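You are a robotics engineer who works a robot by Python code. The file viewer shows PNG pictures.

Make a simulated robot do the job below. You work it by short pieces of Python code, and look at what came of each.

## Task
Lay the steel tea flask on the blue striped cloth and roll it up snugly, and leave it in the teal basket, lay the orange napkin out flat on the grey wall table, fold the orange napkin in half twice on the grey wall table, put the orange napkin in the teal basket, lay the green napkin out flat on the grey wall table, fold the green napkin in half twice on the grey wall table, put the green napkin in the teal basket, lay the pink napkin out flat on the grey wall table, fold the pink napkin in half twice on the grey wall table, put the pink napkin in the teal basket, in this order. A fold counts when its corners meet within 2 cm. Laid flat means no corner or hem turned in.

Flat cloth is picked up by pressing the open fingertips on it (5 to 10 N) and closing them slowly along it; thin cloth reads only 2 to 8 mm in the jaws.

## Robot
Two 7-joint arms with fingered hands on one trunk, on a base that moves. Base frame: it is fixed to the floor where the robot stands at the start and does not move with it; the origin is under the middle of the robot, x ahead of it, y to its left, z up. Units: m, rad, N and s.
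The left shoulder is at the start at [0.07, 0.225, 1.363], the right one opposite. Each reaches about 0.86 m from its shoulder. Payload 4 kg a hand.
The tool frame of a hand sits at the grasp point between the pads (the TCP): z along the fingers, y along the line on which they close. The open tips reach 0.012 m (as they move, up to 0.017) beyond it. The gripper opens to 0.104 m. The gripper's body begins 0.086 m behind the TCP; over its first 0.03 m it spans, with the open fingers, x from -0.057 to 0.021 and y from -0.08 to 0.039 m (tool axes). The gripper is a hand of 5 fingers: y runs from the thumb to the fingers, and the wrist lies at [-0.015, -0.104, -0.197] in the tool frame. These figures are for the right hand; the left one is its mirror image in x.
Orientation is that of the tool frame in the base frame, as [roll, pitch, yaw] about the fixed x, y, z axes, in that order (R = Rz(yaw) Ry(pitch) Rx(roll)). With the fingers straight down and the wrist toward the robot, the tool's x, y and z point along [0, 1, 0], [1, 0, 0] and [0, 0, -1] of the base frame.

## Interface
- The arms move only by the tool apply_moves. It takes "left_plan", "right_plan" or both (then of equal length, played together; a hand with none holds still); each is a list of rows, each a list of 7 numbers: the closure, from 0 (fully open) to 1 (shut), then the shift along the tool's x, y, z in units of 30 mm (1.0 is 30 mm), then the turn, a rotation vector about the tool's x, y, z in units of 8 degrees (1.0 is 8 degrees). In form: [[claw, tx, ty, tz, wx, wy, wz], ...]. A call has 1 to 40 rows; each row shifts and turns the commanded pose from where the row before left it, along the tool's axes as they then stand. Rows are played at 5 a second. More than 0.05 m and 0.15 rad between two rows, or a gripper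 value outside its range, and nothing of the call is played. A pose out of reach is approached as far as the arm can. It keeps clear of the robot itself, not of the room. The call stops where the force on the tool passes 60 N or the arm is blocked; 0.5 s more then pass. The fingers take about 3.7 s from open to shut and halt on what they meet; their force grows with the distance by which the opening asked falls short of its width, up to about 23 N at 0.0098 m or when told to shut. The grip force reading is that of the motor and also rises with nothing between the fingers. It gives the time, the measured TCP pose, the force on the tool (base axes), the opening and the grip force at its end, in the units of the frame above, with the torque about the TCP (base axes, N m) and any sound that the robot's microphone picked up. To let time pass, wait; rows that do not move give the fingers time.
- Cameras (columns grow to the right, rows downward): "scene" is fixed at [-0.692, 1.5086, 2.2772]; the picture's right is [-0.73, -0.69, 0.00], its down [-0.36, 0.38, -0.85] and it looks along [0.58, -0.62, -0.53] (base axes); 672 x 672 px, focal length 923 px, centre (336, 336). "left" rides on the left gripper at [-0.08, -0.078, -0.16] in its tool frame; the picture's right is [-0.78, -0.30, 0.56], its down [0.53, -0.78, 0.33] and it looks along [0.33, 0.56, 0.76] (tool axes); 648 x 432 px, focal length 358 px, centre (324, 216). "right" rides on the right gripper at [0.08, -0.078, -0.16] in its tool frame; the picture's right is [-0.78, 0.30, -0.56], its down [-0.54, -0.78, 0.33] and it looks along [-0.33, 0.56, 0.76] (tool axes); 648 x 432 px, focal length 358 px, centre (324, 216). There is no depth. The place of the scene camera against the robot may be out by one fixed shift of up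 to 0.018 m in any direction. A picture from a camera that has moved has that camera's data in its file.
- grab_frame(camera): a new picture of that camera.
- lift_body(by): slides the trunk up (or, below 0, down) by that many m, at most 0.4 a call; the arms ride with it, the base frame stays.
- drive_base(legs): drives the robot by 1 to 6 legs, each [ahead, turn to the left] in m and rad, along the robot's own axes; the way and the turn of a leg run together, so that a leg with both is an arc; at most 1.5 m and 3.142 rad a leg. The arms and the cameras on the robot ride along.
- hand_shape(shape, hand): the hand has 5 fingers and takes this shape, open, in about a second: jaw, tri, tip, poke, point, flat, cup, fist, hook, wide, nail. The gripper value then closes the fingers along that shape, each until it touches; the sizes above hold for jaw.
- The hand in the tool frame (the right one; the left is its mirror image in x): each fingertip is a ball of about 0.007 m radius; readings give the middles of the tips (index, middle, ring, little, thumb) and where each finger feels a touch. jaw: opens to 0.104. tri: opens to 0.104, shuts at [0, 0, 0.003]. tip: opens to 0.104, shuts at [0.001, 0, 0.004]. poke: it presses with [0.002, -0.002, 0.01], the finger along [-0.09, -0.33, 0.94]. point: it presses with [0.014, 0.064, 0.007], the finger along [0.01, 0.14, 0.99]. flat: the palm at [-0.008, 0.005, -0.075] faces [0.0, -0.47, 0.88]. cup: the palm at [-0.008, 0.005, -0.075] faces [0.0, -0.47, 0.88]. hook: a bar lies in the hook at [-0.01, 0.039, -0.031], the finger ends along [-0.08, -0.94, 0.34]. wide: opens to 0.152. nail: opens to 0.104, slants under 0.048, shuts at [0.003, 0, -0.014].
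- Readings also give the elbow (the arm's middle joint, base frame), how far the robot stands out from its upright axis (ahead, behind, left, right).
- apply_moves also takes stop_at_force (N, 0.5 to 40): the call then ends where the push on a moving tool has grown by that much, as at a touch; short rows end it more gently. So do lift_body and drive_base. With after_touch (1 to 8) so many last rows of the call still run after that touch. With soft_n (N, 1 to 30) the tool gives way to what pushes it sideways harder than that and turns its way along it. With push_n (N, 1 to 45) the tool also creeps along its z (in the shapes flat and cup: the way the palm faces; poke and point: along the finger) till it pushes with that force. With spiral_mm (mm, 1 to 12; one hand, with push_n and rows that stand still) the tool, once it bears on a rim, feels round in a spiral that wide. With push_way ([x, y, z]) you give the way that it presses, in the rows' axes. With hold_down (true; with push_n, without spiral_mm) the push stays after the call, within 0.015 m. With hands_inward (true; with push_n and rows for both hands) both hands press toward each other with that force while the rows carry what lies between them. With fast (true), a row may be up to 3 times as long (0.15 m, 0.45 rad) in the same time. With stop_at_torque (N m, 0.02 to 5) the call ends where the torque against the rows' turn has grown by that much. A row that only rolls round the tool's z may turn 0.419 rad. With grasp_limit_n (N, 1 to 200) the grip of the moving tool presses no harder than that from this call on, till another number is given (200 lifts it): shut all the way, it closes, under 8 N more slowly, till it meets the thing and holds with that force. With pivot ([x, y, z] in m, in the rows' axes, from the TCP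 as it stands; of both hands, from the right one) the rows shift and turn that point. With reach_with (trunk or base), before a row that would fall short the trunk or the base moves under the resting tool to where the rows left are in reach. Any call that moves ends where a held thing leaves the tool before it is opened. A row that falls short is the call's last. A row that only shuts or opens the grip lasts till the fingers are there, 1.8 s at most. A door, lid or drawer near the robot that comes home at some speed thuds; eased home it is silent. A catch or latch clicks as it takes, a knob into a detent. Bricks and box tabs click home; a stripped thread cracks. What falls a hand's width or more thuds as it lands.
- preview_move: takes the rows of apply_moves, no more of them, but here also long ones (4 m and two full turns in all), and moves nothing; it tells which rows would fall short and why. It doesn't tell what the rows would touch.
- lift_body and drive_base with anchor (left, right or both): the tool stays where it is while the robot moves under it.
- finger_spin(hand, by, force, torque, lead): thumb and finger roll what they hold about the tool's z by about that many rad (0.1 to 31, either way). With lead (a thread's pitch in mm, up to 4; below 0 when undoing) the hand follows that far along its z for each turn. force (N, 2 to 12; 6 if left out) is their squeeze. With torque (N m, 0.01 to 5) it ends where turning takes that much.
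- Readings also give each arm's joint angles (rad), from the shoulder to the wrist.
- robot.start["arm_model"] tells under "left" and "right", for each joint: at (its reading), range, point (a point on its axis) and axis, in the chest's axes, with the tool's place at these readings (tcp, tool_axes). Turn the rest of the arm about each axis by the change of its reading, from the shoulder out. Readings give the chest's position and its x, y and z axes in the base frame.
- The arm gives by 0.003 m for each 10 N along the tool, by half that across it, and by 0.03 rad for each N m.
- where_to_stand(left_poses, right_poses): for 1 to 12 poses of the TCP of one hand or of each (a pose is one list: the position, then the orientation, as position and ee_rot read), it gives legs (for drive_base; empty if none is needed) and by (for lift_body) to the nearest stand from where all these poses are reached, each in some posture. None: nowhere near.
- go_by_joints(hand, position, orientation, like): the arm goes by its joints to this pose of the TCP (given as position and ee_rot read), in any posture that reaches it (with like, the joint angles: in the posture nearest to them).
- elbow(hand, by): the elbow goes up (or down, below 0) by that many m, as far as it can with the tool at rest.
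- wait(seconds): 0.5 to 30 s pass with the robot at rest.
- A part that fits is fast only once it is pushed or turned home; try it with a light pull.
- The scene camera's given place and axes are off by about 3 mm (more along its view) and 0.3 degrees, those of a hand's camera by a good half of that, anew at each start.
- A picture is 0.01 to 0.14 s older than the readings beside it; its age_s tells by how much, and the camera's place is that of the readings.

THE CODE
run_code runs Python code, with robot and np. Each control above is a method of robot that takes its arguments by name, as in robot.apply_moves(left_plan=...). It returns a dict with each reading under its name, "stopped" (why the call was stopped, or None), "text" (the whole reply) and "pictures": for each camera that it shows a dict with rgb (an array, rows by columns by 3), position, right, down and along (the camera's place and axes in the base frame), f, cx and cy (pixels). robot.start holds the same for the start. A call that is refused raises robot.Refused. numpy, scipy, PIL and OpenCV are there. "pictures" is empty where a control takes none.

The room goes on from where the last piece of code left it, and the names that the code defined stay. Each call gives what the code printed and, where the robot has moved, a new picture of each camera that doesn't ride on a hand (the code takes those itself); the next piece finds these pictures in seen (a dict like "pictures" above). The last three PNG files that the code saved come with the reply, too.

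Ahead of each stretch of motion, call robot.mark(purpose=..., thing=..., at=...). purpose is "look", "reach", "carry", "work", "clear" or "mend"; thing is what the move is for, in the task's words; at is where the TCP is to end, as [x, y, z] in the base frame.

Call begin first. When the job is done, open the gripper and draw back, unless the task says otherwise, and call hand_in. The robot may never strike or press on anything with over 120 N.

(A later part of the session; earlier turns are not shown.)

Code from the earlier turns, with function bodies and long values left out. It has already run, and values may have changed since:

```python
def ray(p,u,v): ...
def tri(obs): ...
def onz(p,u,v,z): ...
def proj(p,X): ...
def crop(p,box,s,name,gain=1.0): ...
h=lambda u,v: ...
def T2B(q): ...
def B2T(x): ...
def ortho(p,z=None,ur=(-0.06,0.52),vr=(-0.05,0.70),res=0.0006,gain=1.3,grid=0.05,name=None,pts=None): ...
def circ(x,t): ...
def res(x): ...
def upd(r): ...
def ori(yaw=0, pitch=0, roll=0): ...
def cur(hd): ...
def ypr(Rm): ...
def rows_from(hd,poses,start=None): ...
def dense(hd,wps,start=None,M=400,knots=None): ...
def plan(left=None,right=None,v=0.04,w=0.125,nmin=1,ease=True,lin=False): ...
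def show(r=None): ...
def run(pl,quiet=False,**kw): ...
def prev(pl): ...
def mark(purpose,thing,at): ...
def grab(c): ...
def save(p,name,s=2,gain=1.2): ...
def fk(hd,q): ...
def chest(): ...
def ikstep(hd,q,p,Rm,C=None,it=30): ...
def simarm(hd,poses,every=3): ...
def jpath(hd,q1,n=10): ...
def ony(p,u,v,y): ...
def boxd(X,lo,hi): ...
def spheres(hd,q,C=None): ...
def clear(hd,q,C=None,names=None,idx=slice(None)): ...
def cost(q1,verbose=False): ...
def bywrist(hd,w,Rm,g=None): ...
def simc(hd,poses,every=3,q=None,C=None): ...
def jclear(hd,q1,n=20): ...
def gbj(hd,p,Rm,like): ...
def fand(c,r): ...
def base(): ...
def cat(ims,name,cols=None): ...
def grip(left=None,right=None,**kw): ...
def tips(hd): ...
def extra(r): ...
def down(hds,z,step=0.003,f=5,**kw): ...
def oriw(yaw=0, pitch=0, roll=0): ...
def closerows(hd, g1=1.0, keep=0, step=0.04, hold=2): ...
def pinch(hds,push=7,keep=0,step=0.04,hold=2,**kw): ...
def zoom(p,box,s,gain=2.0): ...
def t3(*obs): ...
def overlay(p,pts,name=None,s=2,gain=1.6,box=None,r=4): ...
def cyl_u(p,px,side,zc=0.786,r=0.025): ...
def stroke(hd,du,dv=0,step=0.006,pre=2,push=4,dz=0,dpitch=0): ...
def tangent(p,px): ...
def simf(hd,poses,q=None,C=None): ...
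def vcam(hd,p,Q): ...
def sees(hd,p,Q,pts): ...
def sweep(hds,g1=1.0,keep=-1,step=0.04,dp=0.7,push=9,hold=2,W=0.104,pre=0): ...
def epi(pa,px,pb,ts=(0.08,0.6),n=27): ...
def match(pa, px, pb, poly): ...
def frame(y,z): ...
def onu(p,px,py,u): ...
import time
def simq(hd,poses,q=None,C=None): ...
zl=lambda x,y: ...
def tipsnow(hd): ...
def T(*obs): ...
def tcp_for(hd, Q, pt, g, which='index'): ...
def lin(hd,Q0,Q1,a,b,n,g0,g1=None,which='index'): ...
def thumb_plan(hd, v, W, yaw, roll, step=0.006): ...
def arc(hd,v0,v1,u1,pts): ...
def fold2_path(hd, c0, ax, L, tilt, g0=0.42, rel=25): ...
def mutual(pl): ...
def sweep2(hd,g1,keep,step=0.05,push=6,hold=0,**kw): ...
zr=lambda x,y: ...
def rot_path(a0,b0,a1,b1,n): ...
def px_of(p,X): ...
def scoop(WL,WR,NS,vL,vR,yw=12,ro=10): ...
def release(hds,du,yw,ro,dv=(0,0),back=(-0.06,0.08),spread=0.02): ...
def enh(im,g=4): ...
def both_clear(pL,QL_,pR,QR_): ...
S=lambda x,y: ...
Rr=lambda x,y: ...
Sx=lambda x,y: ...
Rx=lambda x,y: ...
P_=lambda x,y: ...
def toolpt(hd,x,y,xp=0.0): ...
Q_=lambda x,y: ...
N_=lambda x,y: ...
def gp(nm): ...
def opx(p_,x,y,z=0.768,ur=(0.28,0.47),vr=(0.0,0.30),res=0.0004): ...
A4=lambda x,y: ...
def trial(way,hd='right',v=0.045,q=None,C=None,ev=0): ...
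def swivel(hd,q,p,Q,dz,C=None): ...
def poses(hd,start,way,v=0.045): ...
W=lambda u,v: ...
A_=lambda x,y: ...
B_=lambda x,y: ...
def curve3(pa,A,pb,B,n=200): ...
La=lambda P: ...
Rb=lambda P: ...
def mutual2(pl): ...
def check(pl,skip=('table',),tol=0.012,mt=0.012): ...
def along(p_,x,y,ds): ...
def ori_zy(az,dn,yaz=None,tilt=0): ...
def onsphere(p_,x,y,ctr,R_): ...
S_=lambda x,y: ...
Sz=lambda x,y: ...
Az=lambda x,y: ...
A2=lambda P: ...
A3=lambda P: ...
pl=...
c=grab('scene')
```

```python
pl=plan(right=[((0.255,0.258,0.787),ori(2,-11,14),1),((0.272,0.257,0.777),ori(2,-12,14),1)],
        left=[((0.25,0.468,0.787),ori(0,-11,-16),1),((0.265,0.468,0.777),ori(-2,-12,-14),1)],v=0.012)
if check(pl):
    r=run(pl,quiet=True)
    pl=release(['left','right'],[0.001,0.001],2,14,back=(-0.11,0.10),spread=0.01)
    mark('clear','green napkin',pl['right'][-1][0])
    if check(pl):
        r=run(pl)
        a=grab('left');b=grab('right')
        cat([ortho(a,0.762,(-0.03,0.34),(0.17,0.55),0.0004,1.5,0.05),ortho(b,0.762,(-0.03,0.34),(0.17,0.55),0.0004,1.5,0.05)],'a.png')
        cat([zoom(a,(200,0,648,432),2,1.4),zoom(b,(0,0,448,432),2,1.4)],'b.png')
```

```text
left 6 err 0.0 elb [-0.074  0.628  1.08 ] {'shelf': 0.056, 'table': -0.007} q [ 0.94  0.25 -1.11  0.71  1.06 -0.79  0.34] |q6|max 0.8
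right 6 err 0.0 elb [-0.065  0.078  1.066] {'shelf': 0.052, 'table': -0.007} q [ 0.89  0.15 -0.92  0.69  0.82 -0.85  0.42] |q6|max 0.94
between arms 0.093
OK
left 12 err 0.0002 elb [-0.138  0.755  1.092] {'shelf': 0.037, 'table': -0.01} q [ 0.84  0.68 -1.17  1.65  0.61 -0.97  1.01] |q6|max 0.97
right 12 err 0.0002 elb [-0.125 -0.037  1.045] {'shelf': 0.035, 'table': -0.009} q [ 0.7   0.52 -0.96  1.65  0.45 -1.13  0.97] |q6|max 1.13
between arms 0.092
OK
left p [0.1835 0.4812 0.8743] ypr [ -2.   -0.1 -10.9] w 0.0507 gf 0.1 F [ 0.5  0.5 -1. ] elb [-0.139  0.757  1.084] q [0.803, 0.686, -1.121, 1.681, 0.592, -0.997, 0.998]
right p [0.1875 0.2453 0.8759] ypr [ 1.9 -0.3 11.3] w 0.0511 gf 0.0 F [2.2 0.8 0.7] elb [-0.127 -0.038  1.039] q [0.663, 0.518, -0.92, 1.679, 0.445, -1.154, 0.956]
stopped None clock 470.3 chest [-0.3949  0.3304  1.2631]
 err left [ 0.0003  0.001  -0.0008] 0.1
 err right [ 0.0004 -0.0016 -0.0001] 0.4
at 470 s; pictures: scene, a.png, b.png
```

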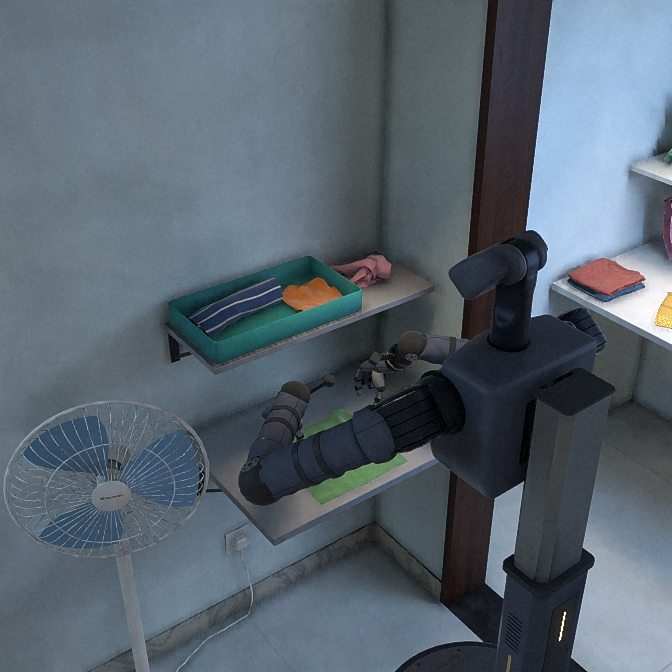

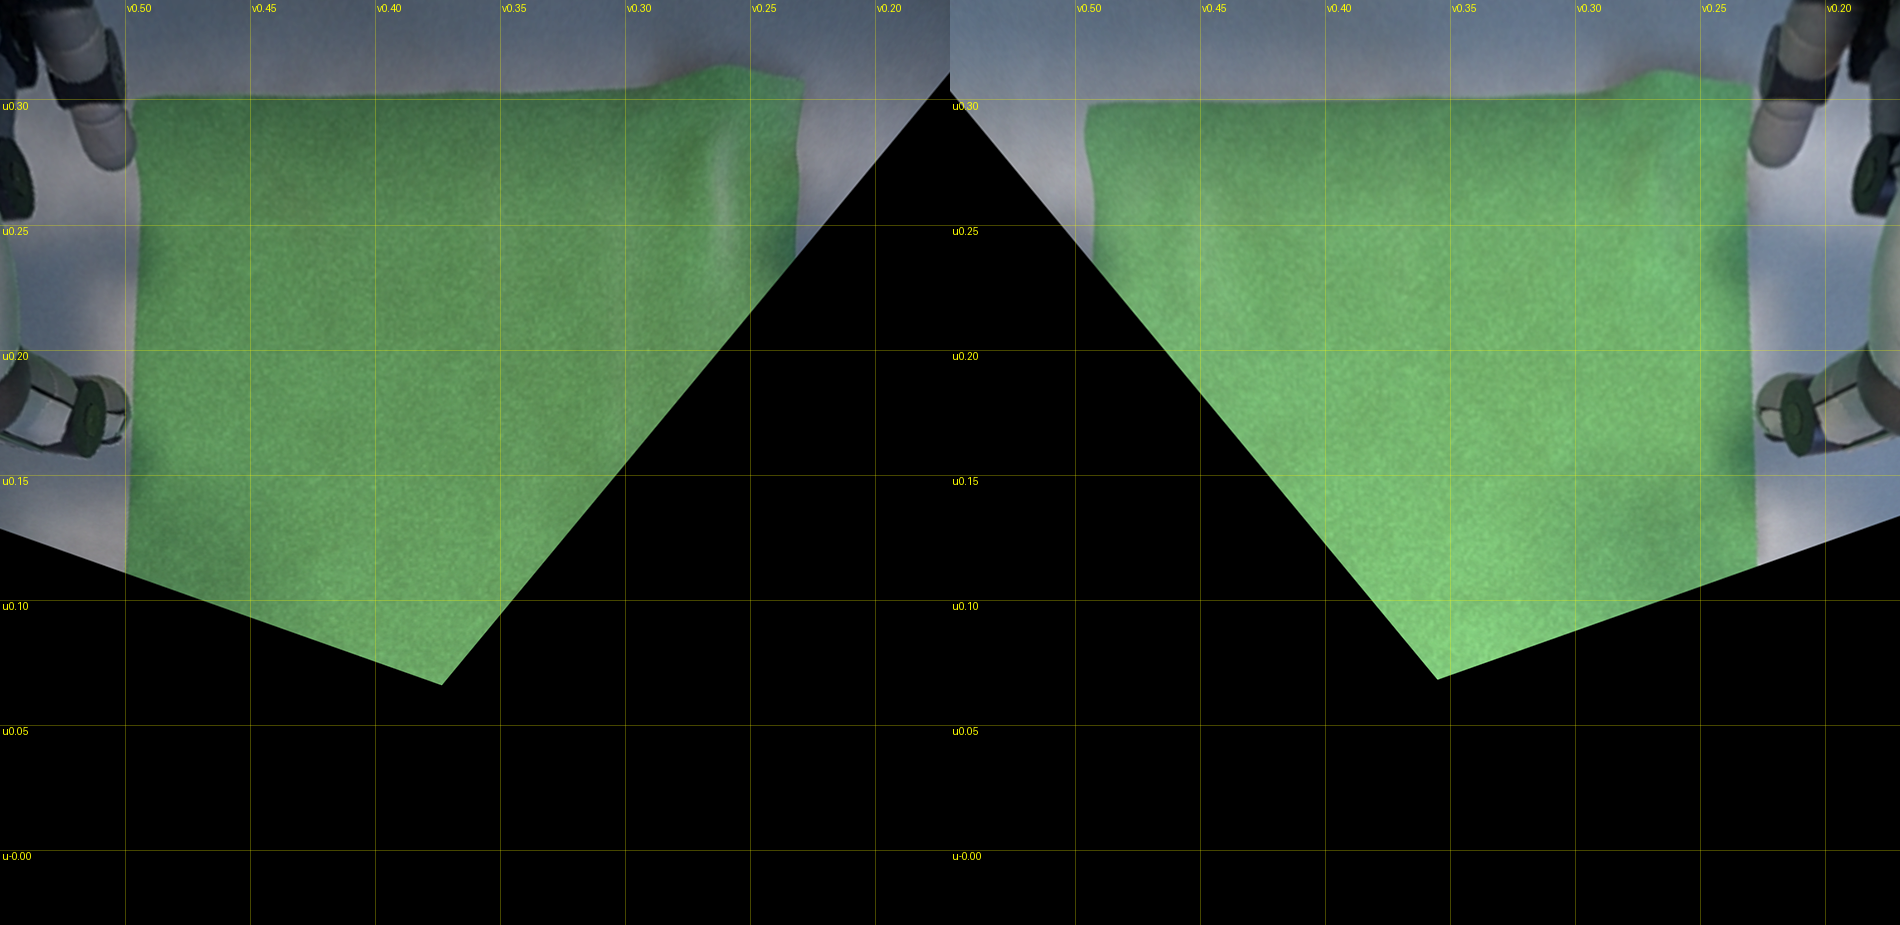

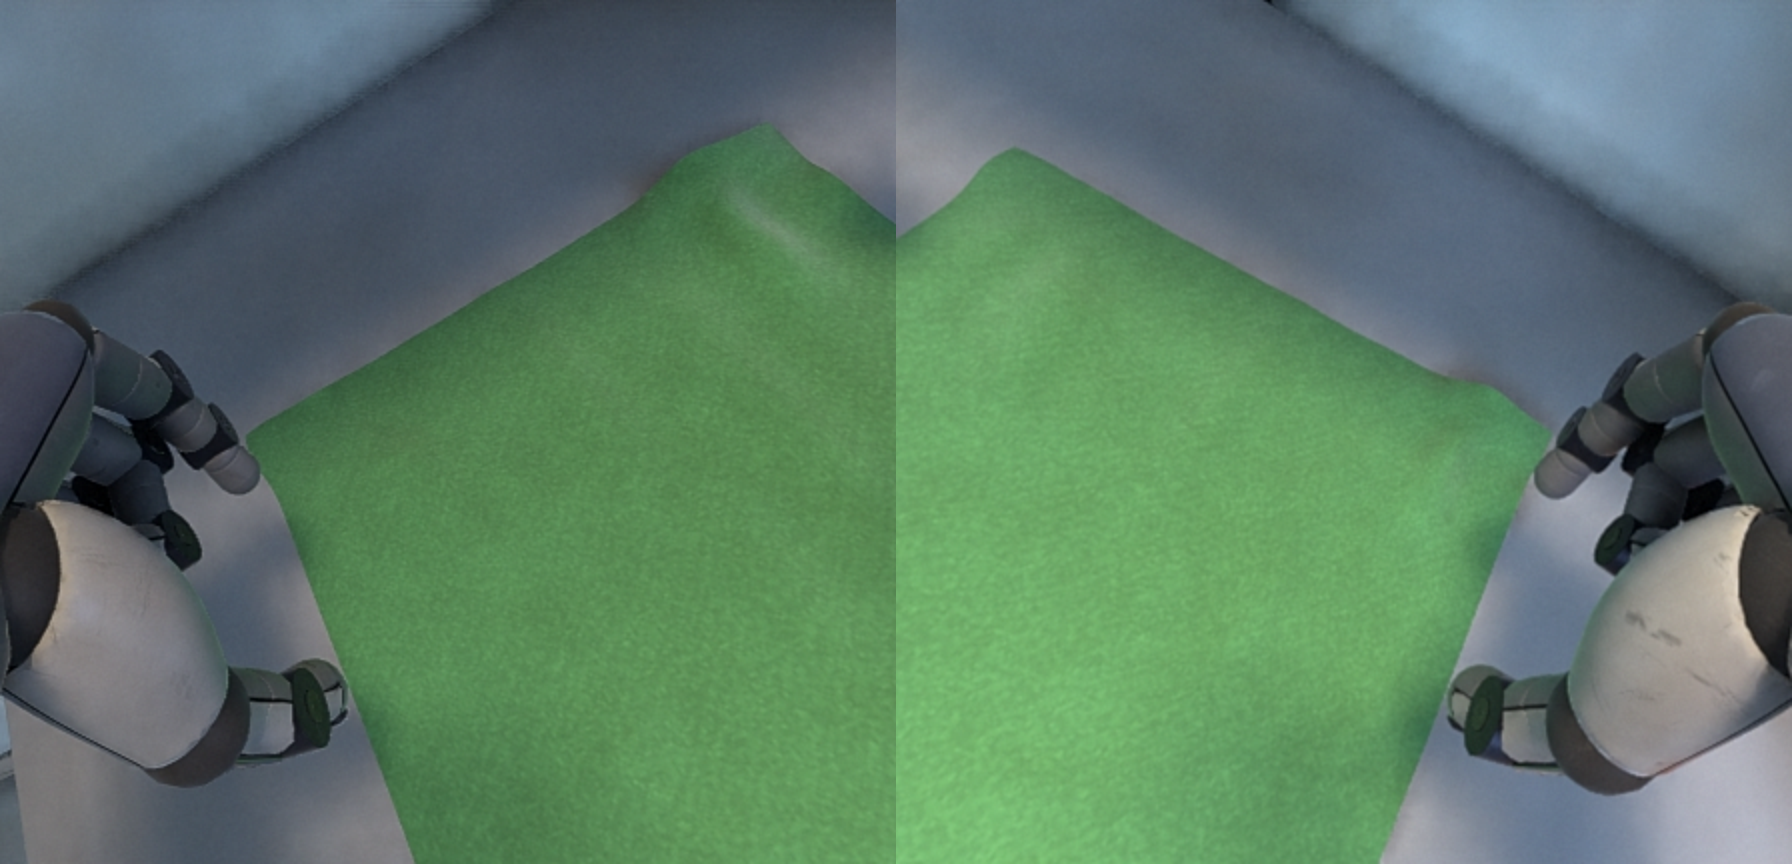

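```python
hd='right';p,Q=cur(hd);t0=tips(hd)[0];Q1=ori(0,-7,6)
A_=np.array([0.288,0.295,0.79]);B_=np.array([0.290,0.285,0.7698]);C_=np.array([0.292,0.222,0.7698]);D_=np.array([0.27,0.222,0.80])
s1=lin(hd,Q,Q1,t0,A_,5,0.5)+lin(hd,Q1,Q1,A_,B_,2,0.5)+lin(hd,Q1,Q1,B_,C_,6,0.5)+lin(hd,Q1,Q1,C_,D_,2,0.5)
s1+=lin(hd,Q1,ori(2,-4,11),D_,np.array([0.16,0.245,0.865]),4,0.5)
pl={hd:s1}
mark('work','green napkin',s1[12][0])
if check(pl) and prev(pl):
    r=run(pl)
    a=grab('left');b=grab('right');c=grab('scene')
    cat([ortho(a,0.762,(-0.03,0.34),(0.17,0.55),0.0004,1.5,0.05),ortho(b,0.762,(-0.03,0.34),(0.17,0.55),0.0004,1.5,0.05)],'a.png')
```

```text
right 19 err 0.0001 elb [-0.152 -0.056  1.034] {'shelf': 0.046, 'table': -0.002} q [ 0.6   0.58 -0.93  1.83  0.46 -1.24  1.01] |q6|max 1.24
between arms 0.081
OK
19 rows: ['every row is in reach']
left p [0.1835 0.4811 0.8741] ypr [ -2.   -0.1 -10.9] w 0.0507 gf 0.1 F [ 0.1 -1.2 -0.4] elb [-0.138  0.756  1.084] q [0.803, 0.684, -1.121, 1.677, 0.592, -0.995, 0.997]
right p [0.1272 0.2438 0.8703] ypr [ 2.2 -3.8 11.1] w 0.0511 gf 0.1 F [ 2.  -0.9  0.5] elb [-0.15  -0.059  1.034] q [0.586, 0.59, -0.935, 1.855, 0.447, -1.236, 1.019]
stopped None clock 474.8 chest [-0.3953  0.3306  1.2638]
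 err right [-0.0002  0.001  -0.0005] 0.3
at 475 s; pictures: scene, a.png
```

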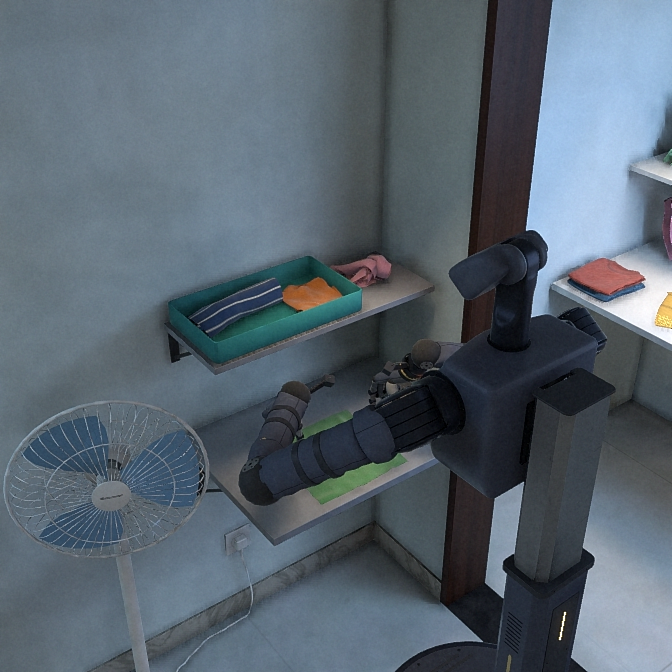

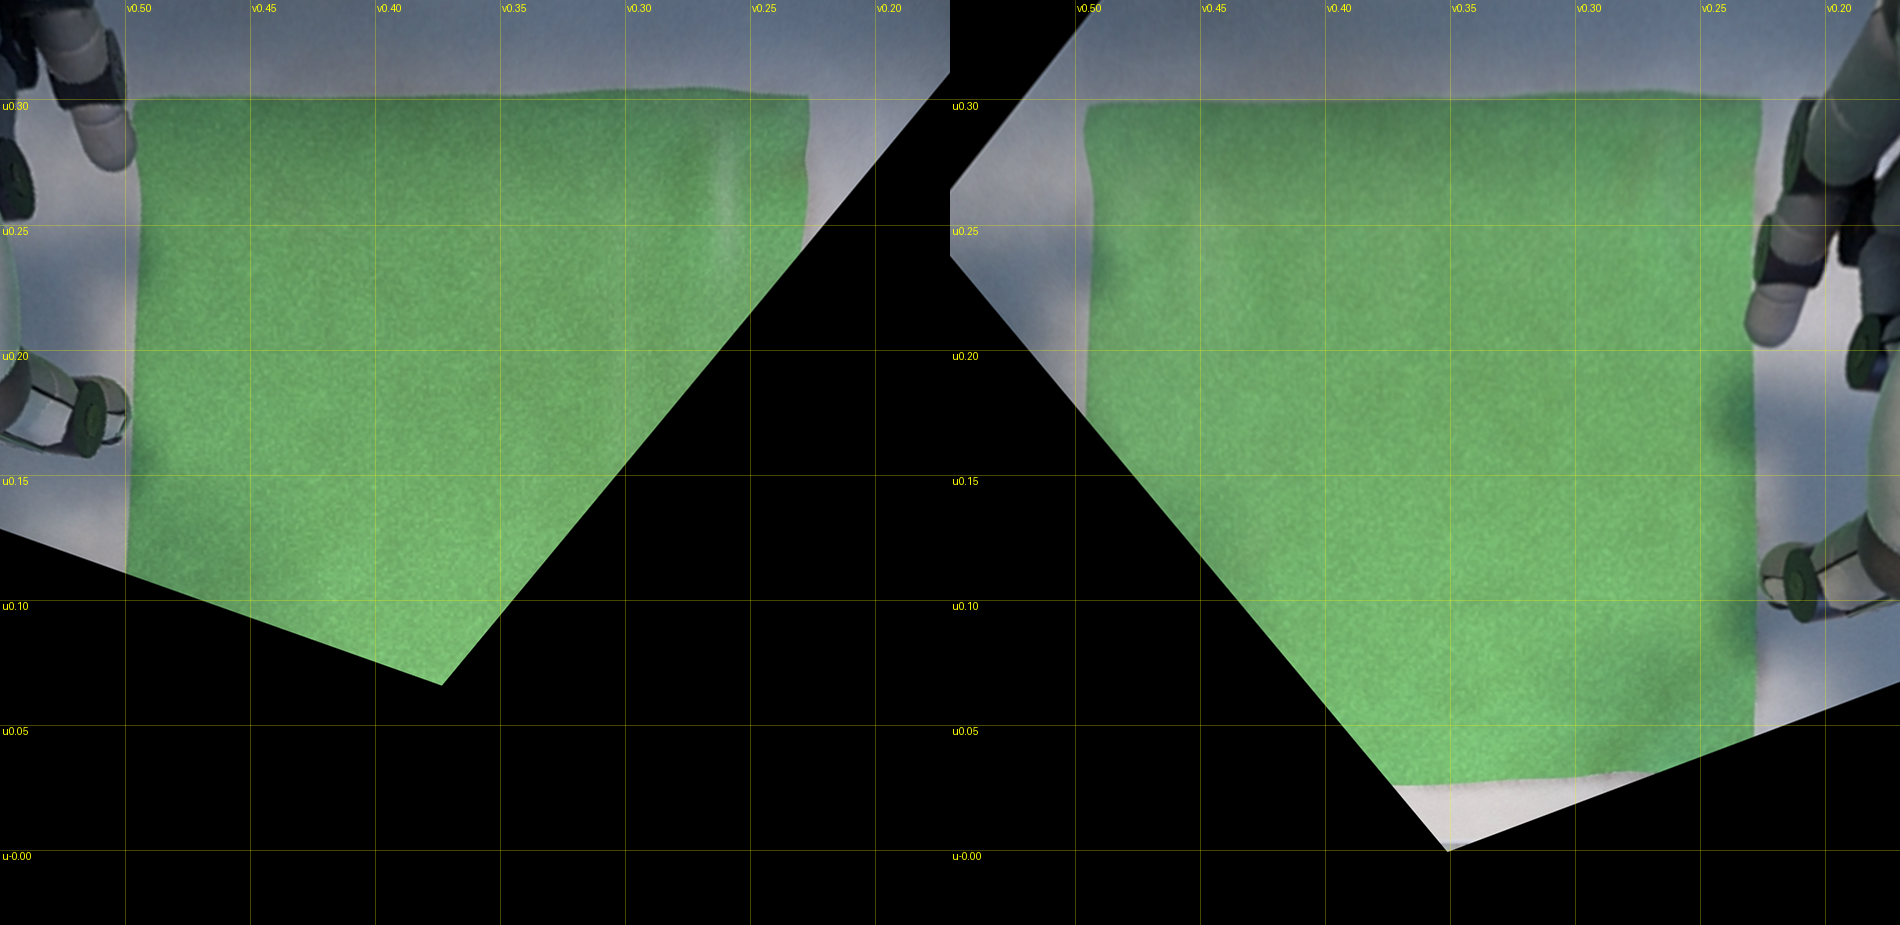

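```python
pl={}
for hd,s,v in(('left',1,0.476),('right',-1,0.252)):
    Q1=ori(-10*s,-6,-10*s);pl[hd]=[(tcp_for(hd,Q1,(0.058,v,0.835),0.5),Q1,0.5)]
pl=plan(**pl,v=0.03)
mark('reach','green napkin',(0.03,0.364,0.775))
if check(pl) and prev(pl):
    r=run(pl)
    r=upd(robot.wait(seconds=1.0))
    a=grab('left');b=grab('right');GF=(a,b)
    cat([ortho(a,0.762,(-0.03,0.34),(0.17,0.55),0.0004,1.5,0.05),ortho(b,0.762,(-0.03,0.34),(0.17,0.55),0.0004,1.5,0.05)],'a.png')
```

```text
left 7 err 0.0001 elb [-0.212  0.807  1.088] {} q [ 0.61  0.9  -1.19  2.06  0.52 -1.01  1.05] |q6|max 1.01
right 7 err 0.0001 elb [-0.2   -0.089  1.029] {} q [ 0.44  0.7  -1.01  2.06  0.39 -1.22  1.02] |q6|max 1.23
between arms 0.105
OK
7 rows: ['every row is in reach']
left p [0.0254 0.483  0.8416] ypr [-10.1  -5.7 -10.1] w 0.0507 gf 0.1 F [0.8 0.5 1.2] elb [-0.21   0.81   1.089] q [0.593, 0.911, -1.196, 2.079, 0.497, -1.011, 1.066]
right p [0.0259 0.2448 0.8425] ypr [10.  -6.1 10.1] w 0.0511 gf 0.1 F [ 1.4 -1.5 -0.8] elb [-0.198 -0.091  1.03 ] q [0.429, 0.707, -1.014, 2.08, 0.38, -1.216, 1.03]
stopped None clock 476.7 chest [-0.3959  0.3305  1.264 ]
 err left [-0.0009  0.0002 -0.0003] 0.3
 err right [-0.0004 -0.0004  0.0006] 0.2
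at 478 s; pictures: scene, a.png
```

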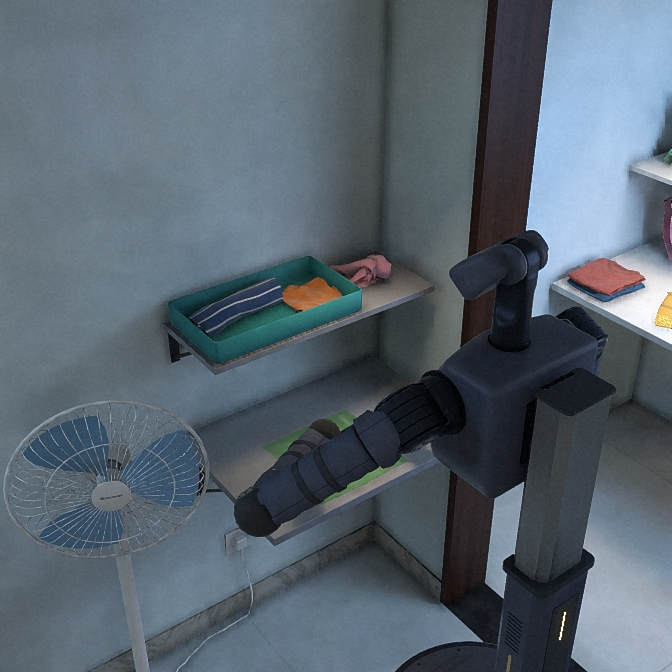

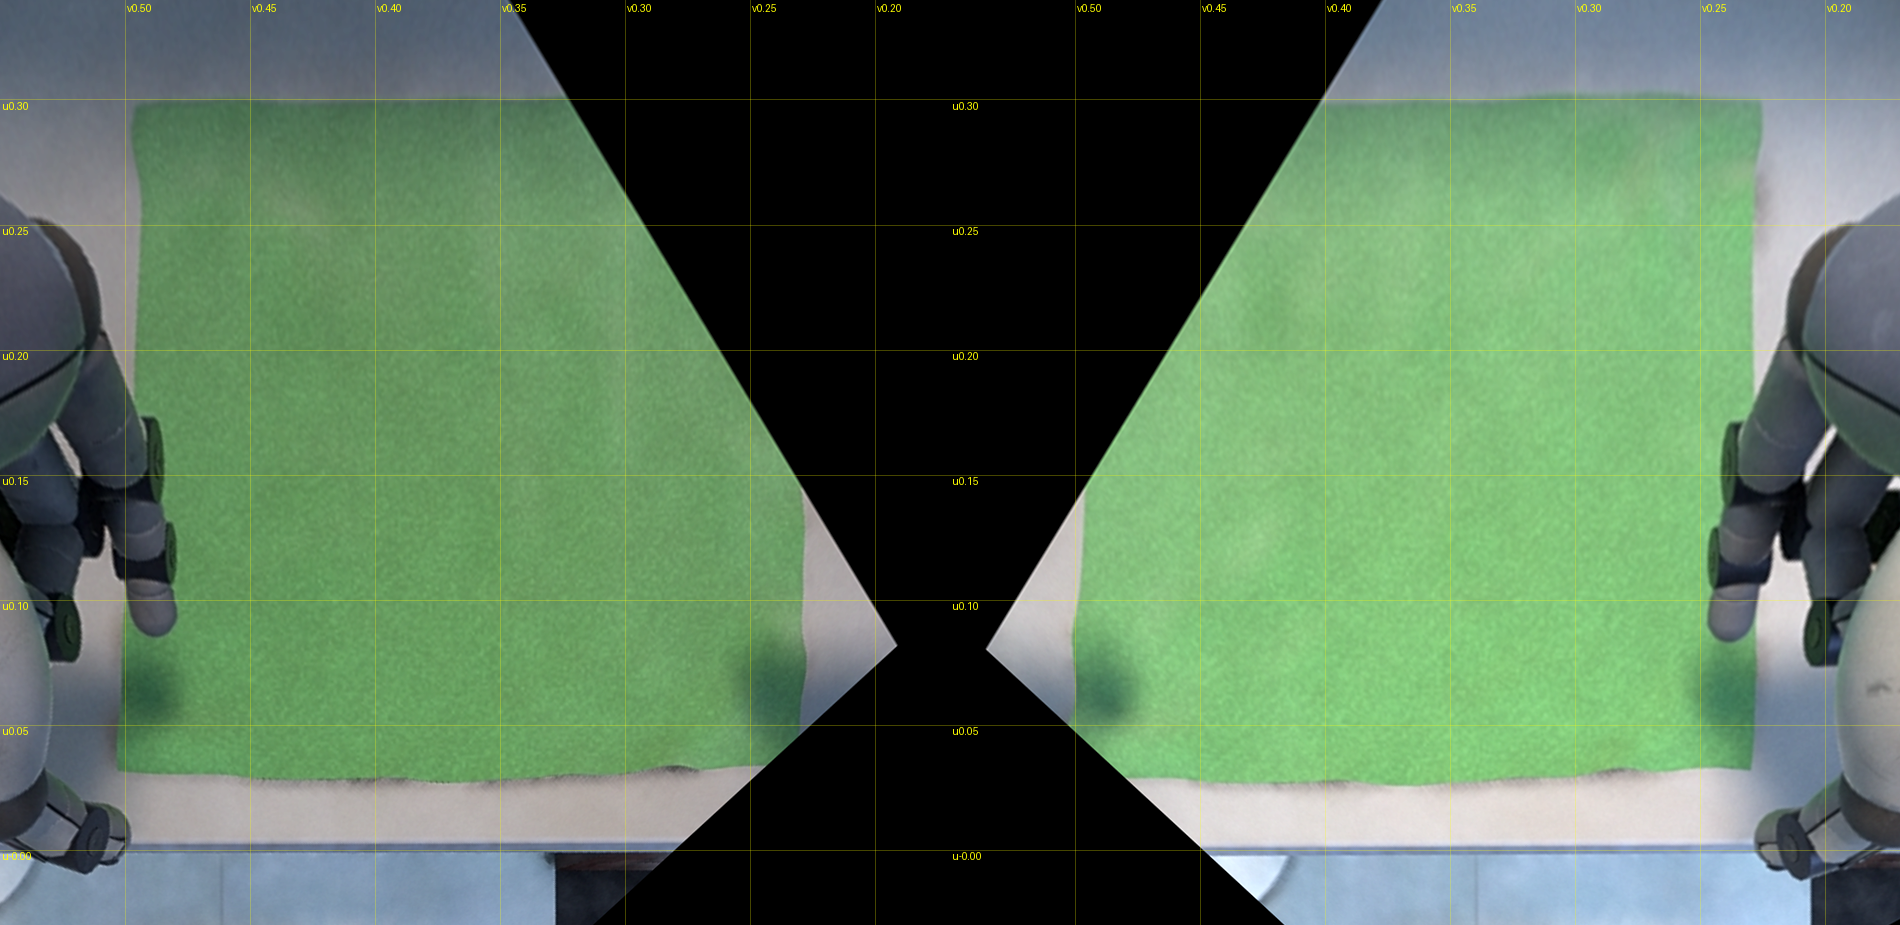

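```python
vL,vR=0.4785,0.2545
pl={}
for hd,s,v,u in(('left',1,vL,0.059),('right',-1,vR,0.060)):
    Q1=ori(-10*s,-6,-10*s);pl[hd]=[(tcp_for(hd,Q1,(u,v,0.776),0.5),Q1,0.5)]
r=run(plan(**pl,v=0.02),quiet=True)
r=down(['left','right'],cur('left')[0][2]-0.0085,step=0.004,f=5,quiet=True)
print(tips('left')[0],tips('right')[0])
mark('work','green napkin',(-0.03,0.364,0.775))
pl={}
for hd in('left','right'):
    p,Q=cur(hd);du=0.003-tips(hd)[0][0];n=8
    pl[hd]=[(p,Q,0.5)]*2+[(p+[du*(i+1)/n,0,0],Q,0.5) for i in range(n)]
r=run(pl,push_n=6);print(tips('left')[0],tips('right')[0])
a=grab('left');b=grab('right')
cat([ortho(a,0.762,(-0.07,0.30),(0.17,0.55),0.0004,1.5,0.05),ortho(b,0.762,(-0.07,0.30),(0.17,0.55),0.0004,1.5,0.05)],'a.png')
cat([zoom(a,(250,130,648,432),2.3,1.4),zoom(b,(0,130,398,432),2.3,1.4)],'b.png')
```

```text
[0.0595 0.4785 0.7683] [0.0601 0.2542 0.7688]
left p [-0.0277  0.4856  0.7753] ypr [-10.2  -5.4 -10.1] w 0.0524 gf 0.0 F [ 3.6 -0.5  5.5] elb [-0.248  0.809  1.066] q [0.394, 0.916, -1.23, 2.047, 0.243, -0.895, 1.169]
right p [-0.0274  0.2485  0.7756] ypr [10.1 -5.5 10.1] w 0.0521 gf 0.0 F [3.8 1.1 5.1] elb [-0.247 -0.09   1.008] q [0.227, 0.696, -1.056, 2.042, 0.143, -1.082, 1.094]
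stopped None clock 482.6 chest [-0.3969  0.3303  1.2628]
 err left [ 0.0015 -0.0003 -0.0005] 0.6
 err right [ 0.0006  0.0006 -0.0001] 0.4
[0.0046 0.4783 0.7681] [0.0044 0.2548 0.7683]
at 483 s; pictures: scene, a.png, b.png
```

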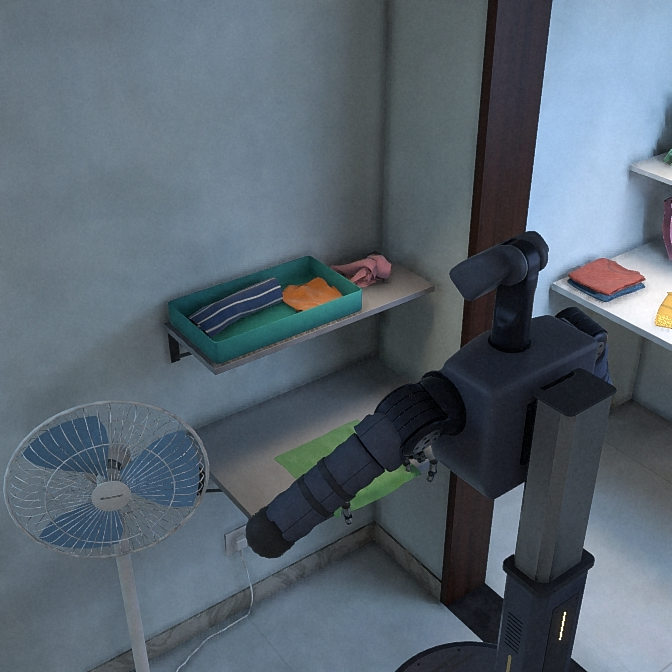

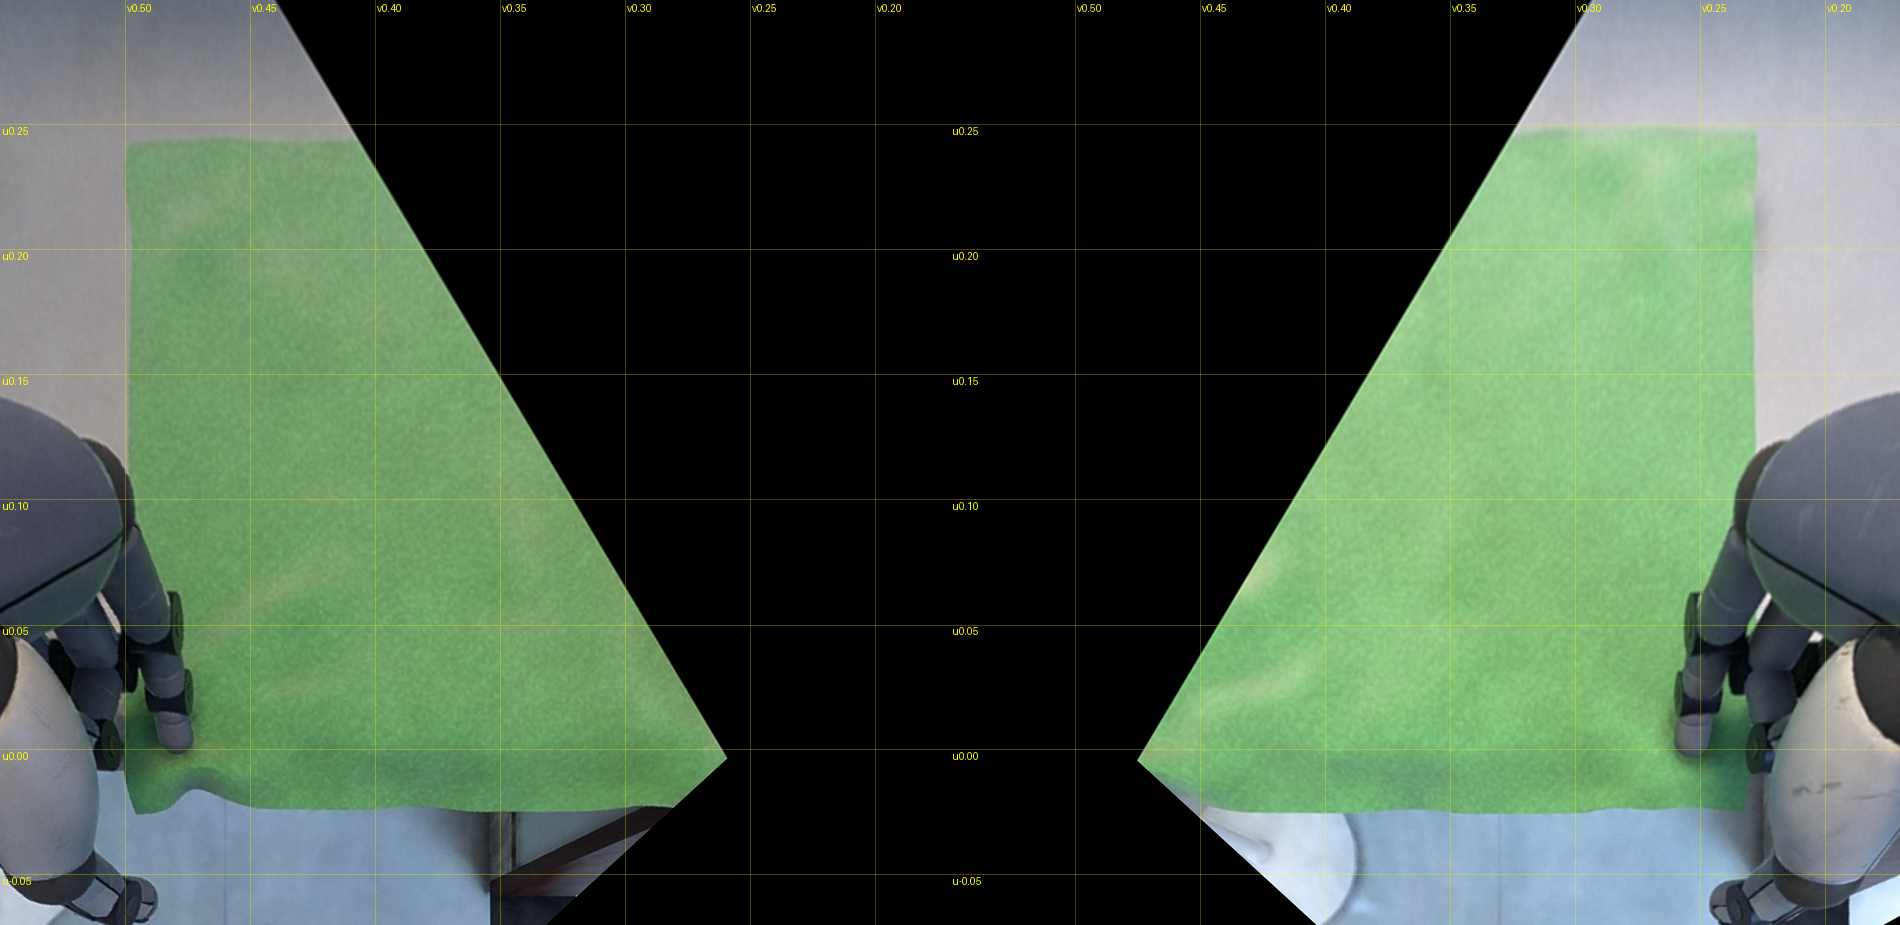

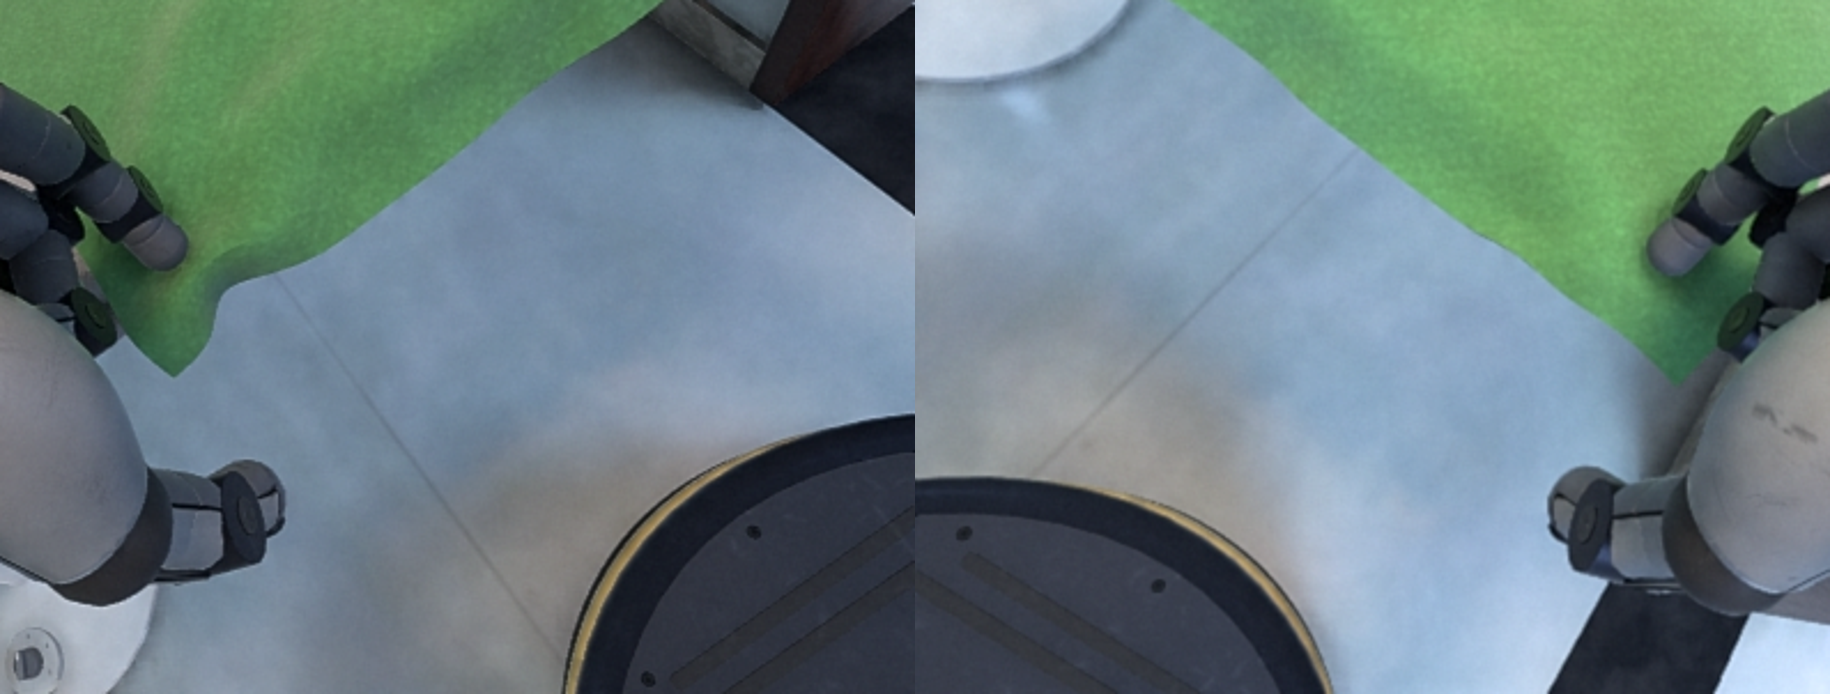

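```python
W1=[(-0.060,0.771,0.48,12),(-0.04,0.722,0.3,43)]
pl=scoop(W1,W1,[3,5],vL,vR,10,10)
mark('reach','green napkin',(0.0,0.364,0.775))
if check(pl) and prev(pl):
    r=run(pl)
    a2=grab('left');b2=grab('right')
    cat([zoom(a2,(250,130,648,432),2.3,1.4),zoom(b2,(0,130,398,432),2.3,1.4)],'b.png')
```

```text
left 8 err 0.0001 elb [-0.379  0.744  0.993] {'table': 0.006} q [-0.18  0.65 -0.92  1.68 -1.65 -0.73  2.34] |q6|max 0.86
right 8 err 0.0001 elb [-0.374 -0.034  0.966] {'table': 0.006} q [-0.21  0.48 -0.91  1.66 -1.63 -0.76  2.17] |q6|max 1.04
between arms 0.097
OK
8 rows: ['every row is in reach']
left p [-0.0127  0.4789  0.7502] ypr [-9.7 41.9 -9.7] w 0.0712 gf 0.0 F [ 2.4 -0.7 -2.4] elb [-0.367  0.75   0.997] q [-0.157, 0.675, -0.981, 1.688, -1.609, -0.777, 2.314]
right p [-0.0124  0.2528  0.7503] ypr [10.1 42.3 10. ] w 0.0745 gf 0.2 F [-1.2 -0.8  0.8] elb [-0.362 -0.04   0.971] q [-0.194, 0.51, -0.955, 1.662, -1.613, -0.794, 2.178]
stopped None clock 484.8 chest [-0.3959  0.3303  1.2635]
 err left [-0.0026 -0.     -0.0035] 1.1
 err right [-0.0022 -0.0013 -0.0034] 0.8
at 485 s; pictures: scene, b.png
```

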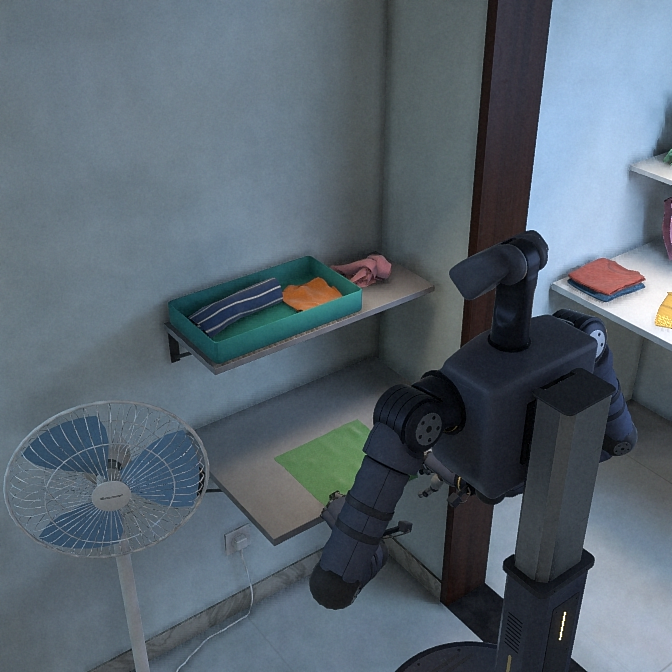

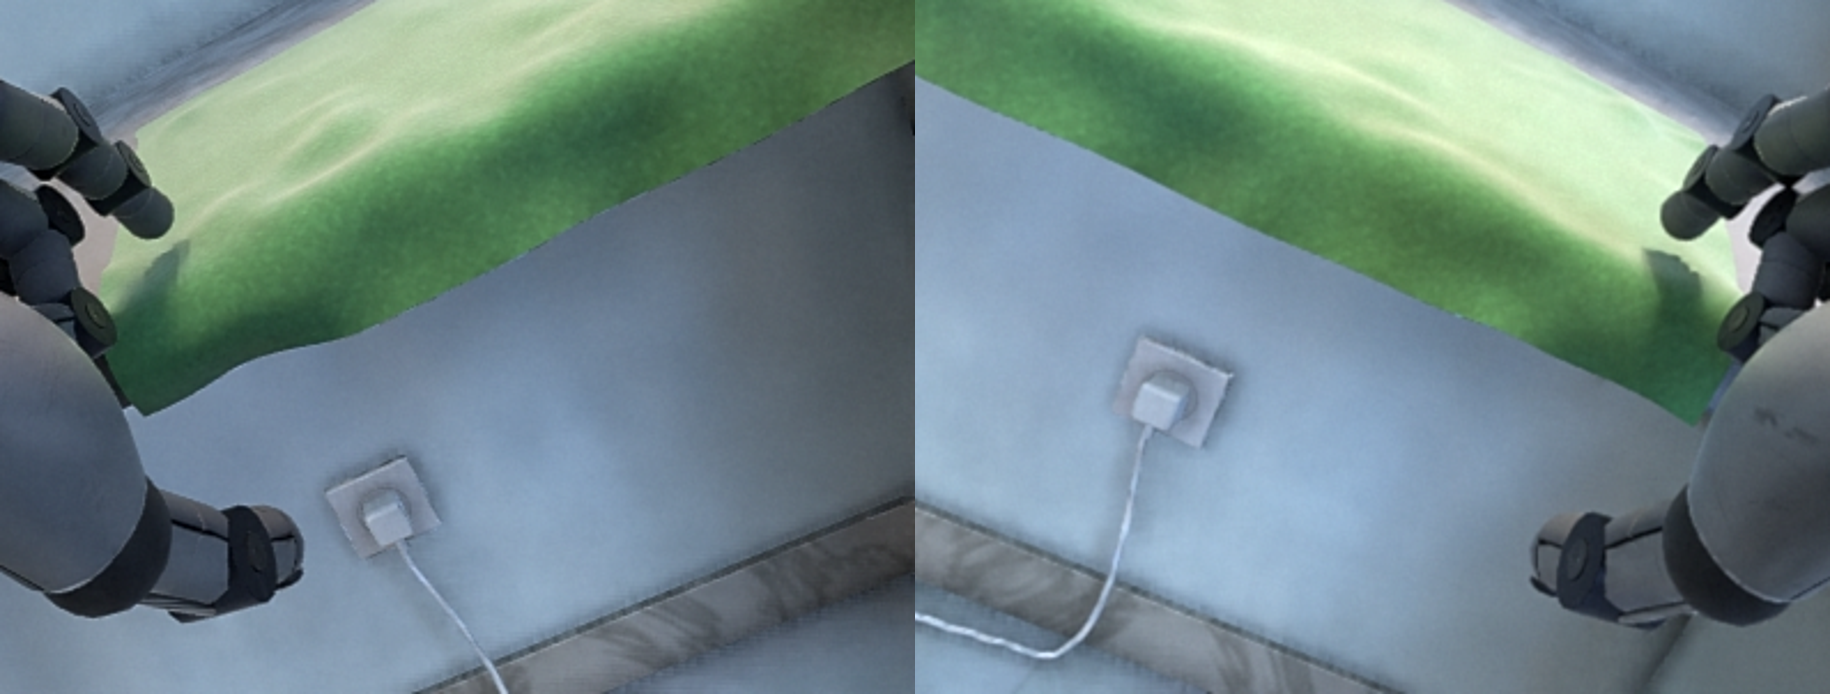

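```python
ZL=lambda P:[(250+x/2.3,130+y/2.3) for x,y in P];ZR=lambda P:[((x-915)/2.3,130+y/2.3) for x,y in P]
print(T((a,*ZL([(174,377)])[0]),(a2,*ZL([(146,415)])[0])),T((b,*ZR([(1678,386)])[0]),(b2,*ZR([(1695,427)])[0])))
print(curve3(a2,ZL([(200,392),(245,365),(280,350),(340,338),(400,315)]),a,ZL([(174,377),(205,345),(222,297),(245,280),(300,263),(340,243),(400,198),(480,135)])).round(3))
print(curve3(b2,ZR([(1650,398),(1600,375),(1550,352),(1480,323)]),b,ZR([(1678,386),(1640,350),(1600,320),(1550,287),(1500,247),(1440,210),(1350,147)])).round(3))
```

```text
(array([-0.0178,  0.4975,  0.7432]), array([0.0027, 0.0027])) (array([-0.0156,  0.2304,  0.7396]), array([0.003, 0.003]))
[[-0.01   0.483  0.738  0.   ]
 [-0.006  0.471  0.738  0.   ]
 [-0.01   0.461  0.739  0.   ]
 [-0.013  0.447  0.737  0.   ]
 [-0.014  0.433  0.736  0.   ]]
[[-0.015  0.246  0.741  0.   ]
 [-0.015  0.26   0.741  0.   ]
 [-0.016  0.272  0.741  0.   ]
 [-0.015  0.289  0.74   0.   ]]
at 485 s; pictures: none, as the robot has not moved
```

```python
vL,vR=0.482,0.2525
W2=[(0.002,0.719,0.25,47),(0,0.725,.33,48),(-0.0045,0.7295,.42,49),(-0.0095,0.7355,.52,50),(-0.012,0.742,.6,50),(-0.013,0.749,.68,51),(-0.011,0.756,.72,52),(-0.006,0.765,.76,53)]
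pl=scoop(W2,W2,[4,1,1,1,1,1,1,2],vL,vR,10,10)
if check(pl) and prev(pl):
    r=run(pl,grasp_limit_n=8);print(tips('left')[[0,4]],tips('right')[[0,4]])
    a2=grab('left');b2=grab('right')
    cat([zoom(a2,(270,170,470,350),4.5,1.6),zoom(b2,(178,170,378,350),4.5,1.6)],'b.png')
```

```text
left 12 err 0.0002 elb [-0.363  0.745  0.993] {'table': 0.012} q [-0.12  0.66 -1.    1.64 -1.79 -0.91  2.47] |q6|max 0.91
right 12 err 0.0002 elb [-0.357 -0.036  0.966] {'table': 0.012} q [-0.15  0.49 -0.98  1.62 -1.79 -0.92  2.32] |q6|max 0.92
between arms 0.1
OK
12 rows: ['every row is in reach']
left p [0.0027 0.4838 0.7825] ypr [-10.1  53.3 -10.1] w 0.0243 gf 0.0 F [ 1.7 -0.4 -3.2] elb [-0.36   0.747  0.994] q [-0.127, 0.665, -1.005, 1.641, -1.801, -0.93, 2.473]
right p [0.0035 0.2512 0.7829] ypr [ 9.8 52.9  9.8] w 0.023 gf 0.0 F [-1.9 -0.4  0.4] elb [-0.354 -0.036  0.967] q [-0.161, 0.496, -0.984, 1.625, -1.789, -0.934, 2.307]
stopped None clock 487.6 chest [-0.3962  0.3302  1.2635]
 err left [-0.0005  0.0003  0.    ] 0.3
 err right [0.0002 0.0002 0.0004] 0.3
[[ 0.0155  0.4821  0.7943]
 [-0.0055  0.4821  0.7683]] [[ 0.0187  0.2516  0.7955]
 [-0.0068  0.2523  0.7645]]
at 488 s; pictures: scene, b.png
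```

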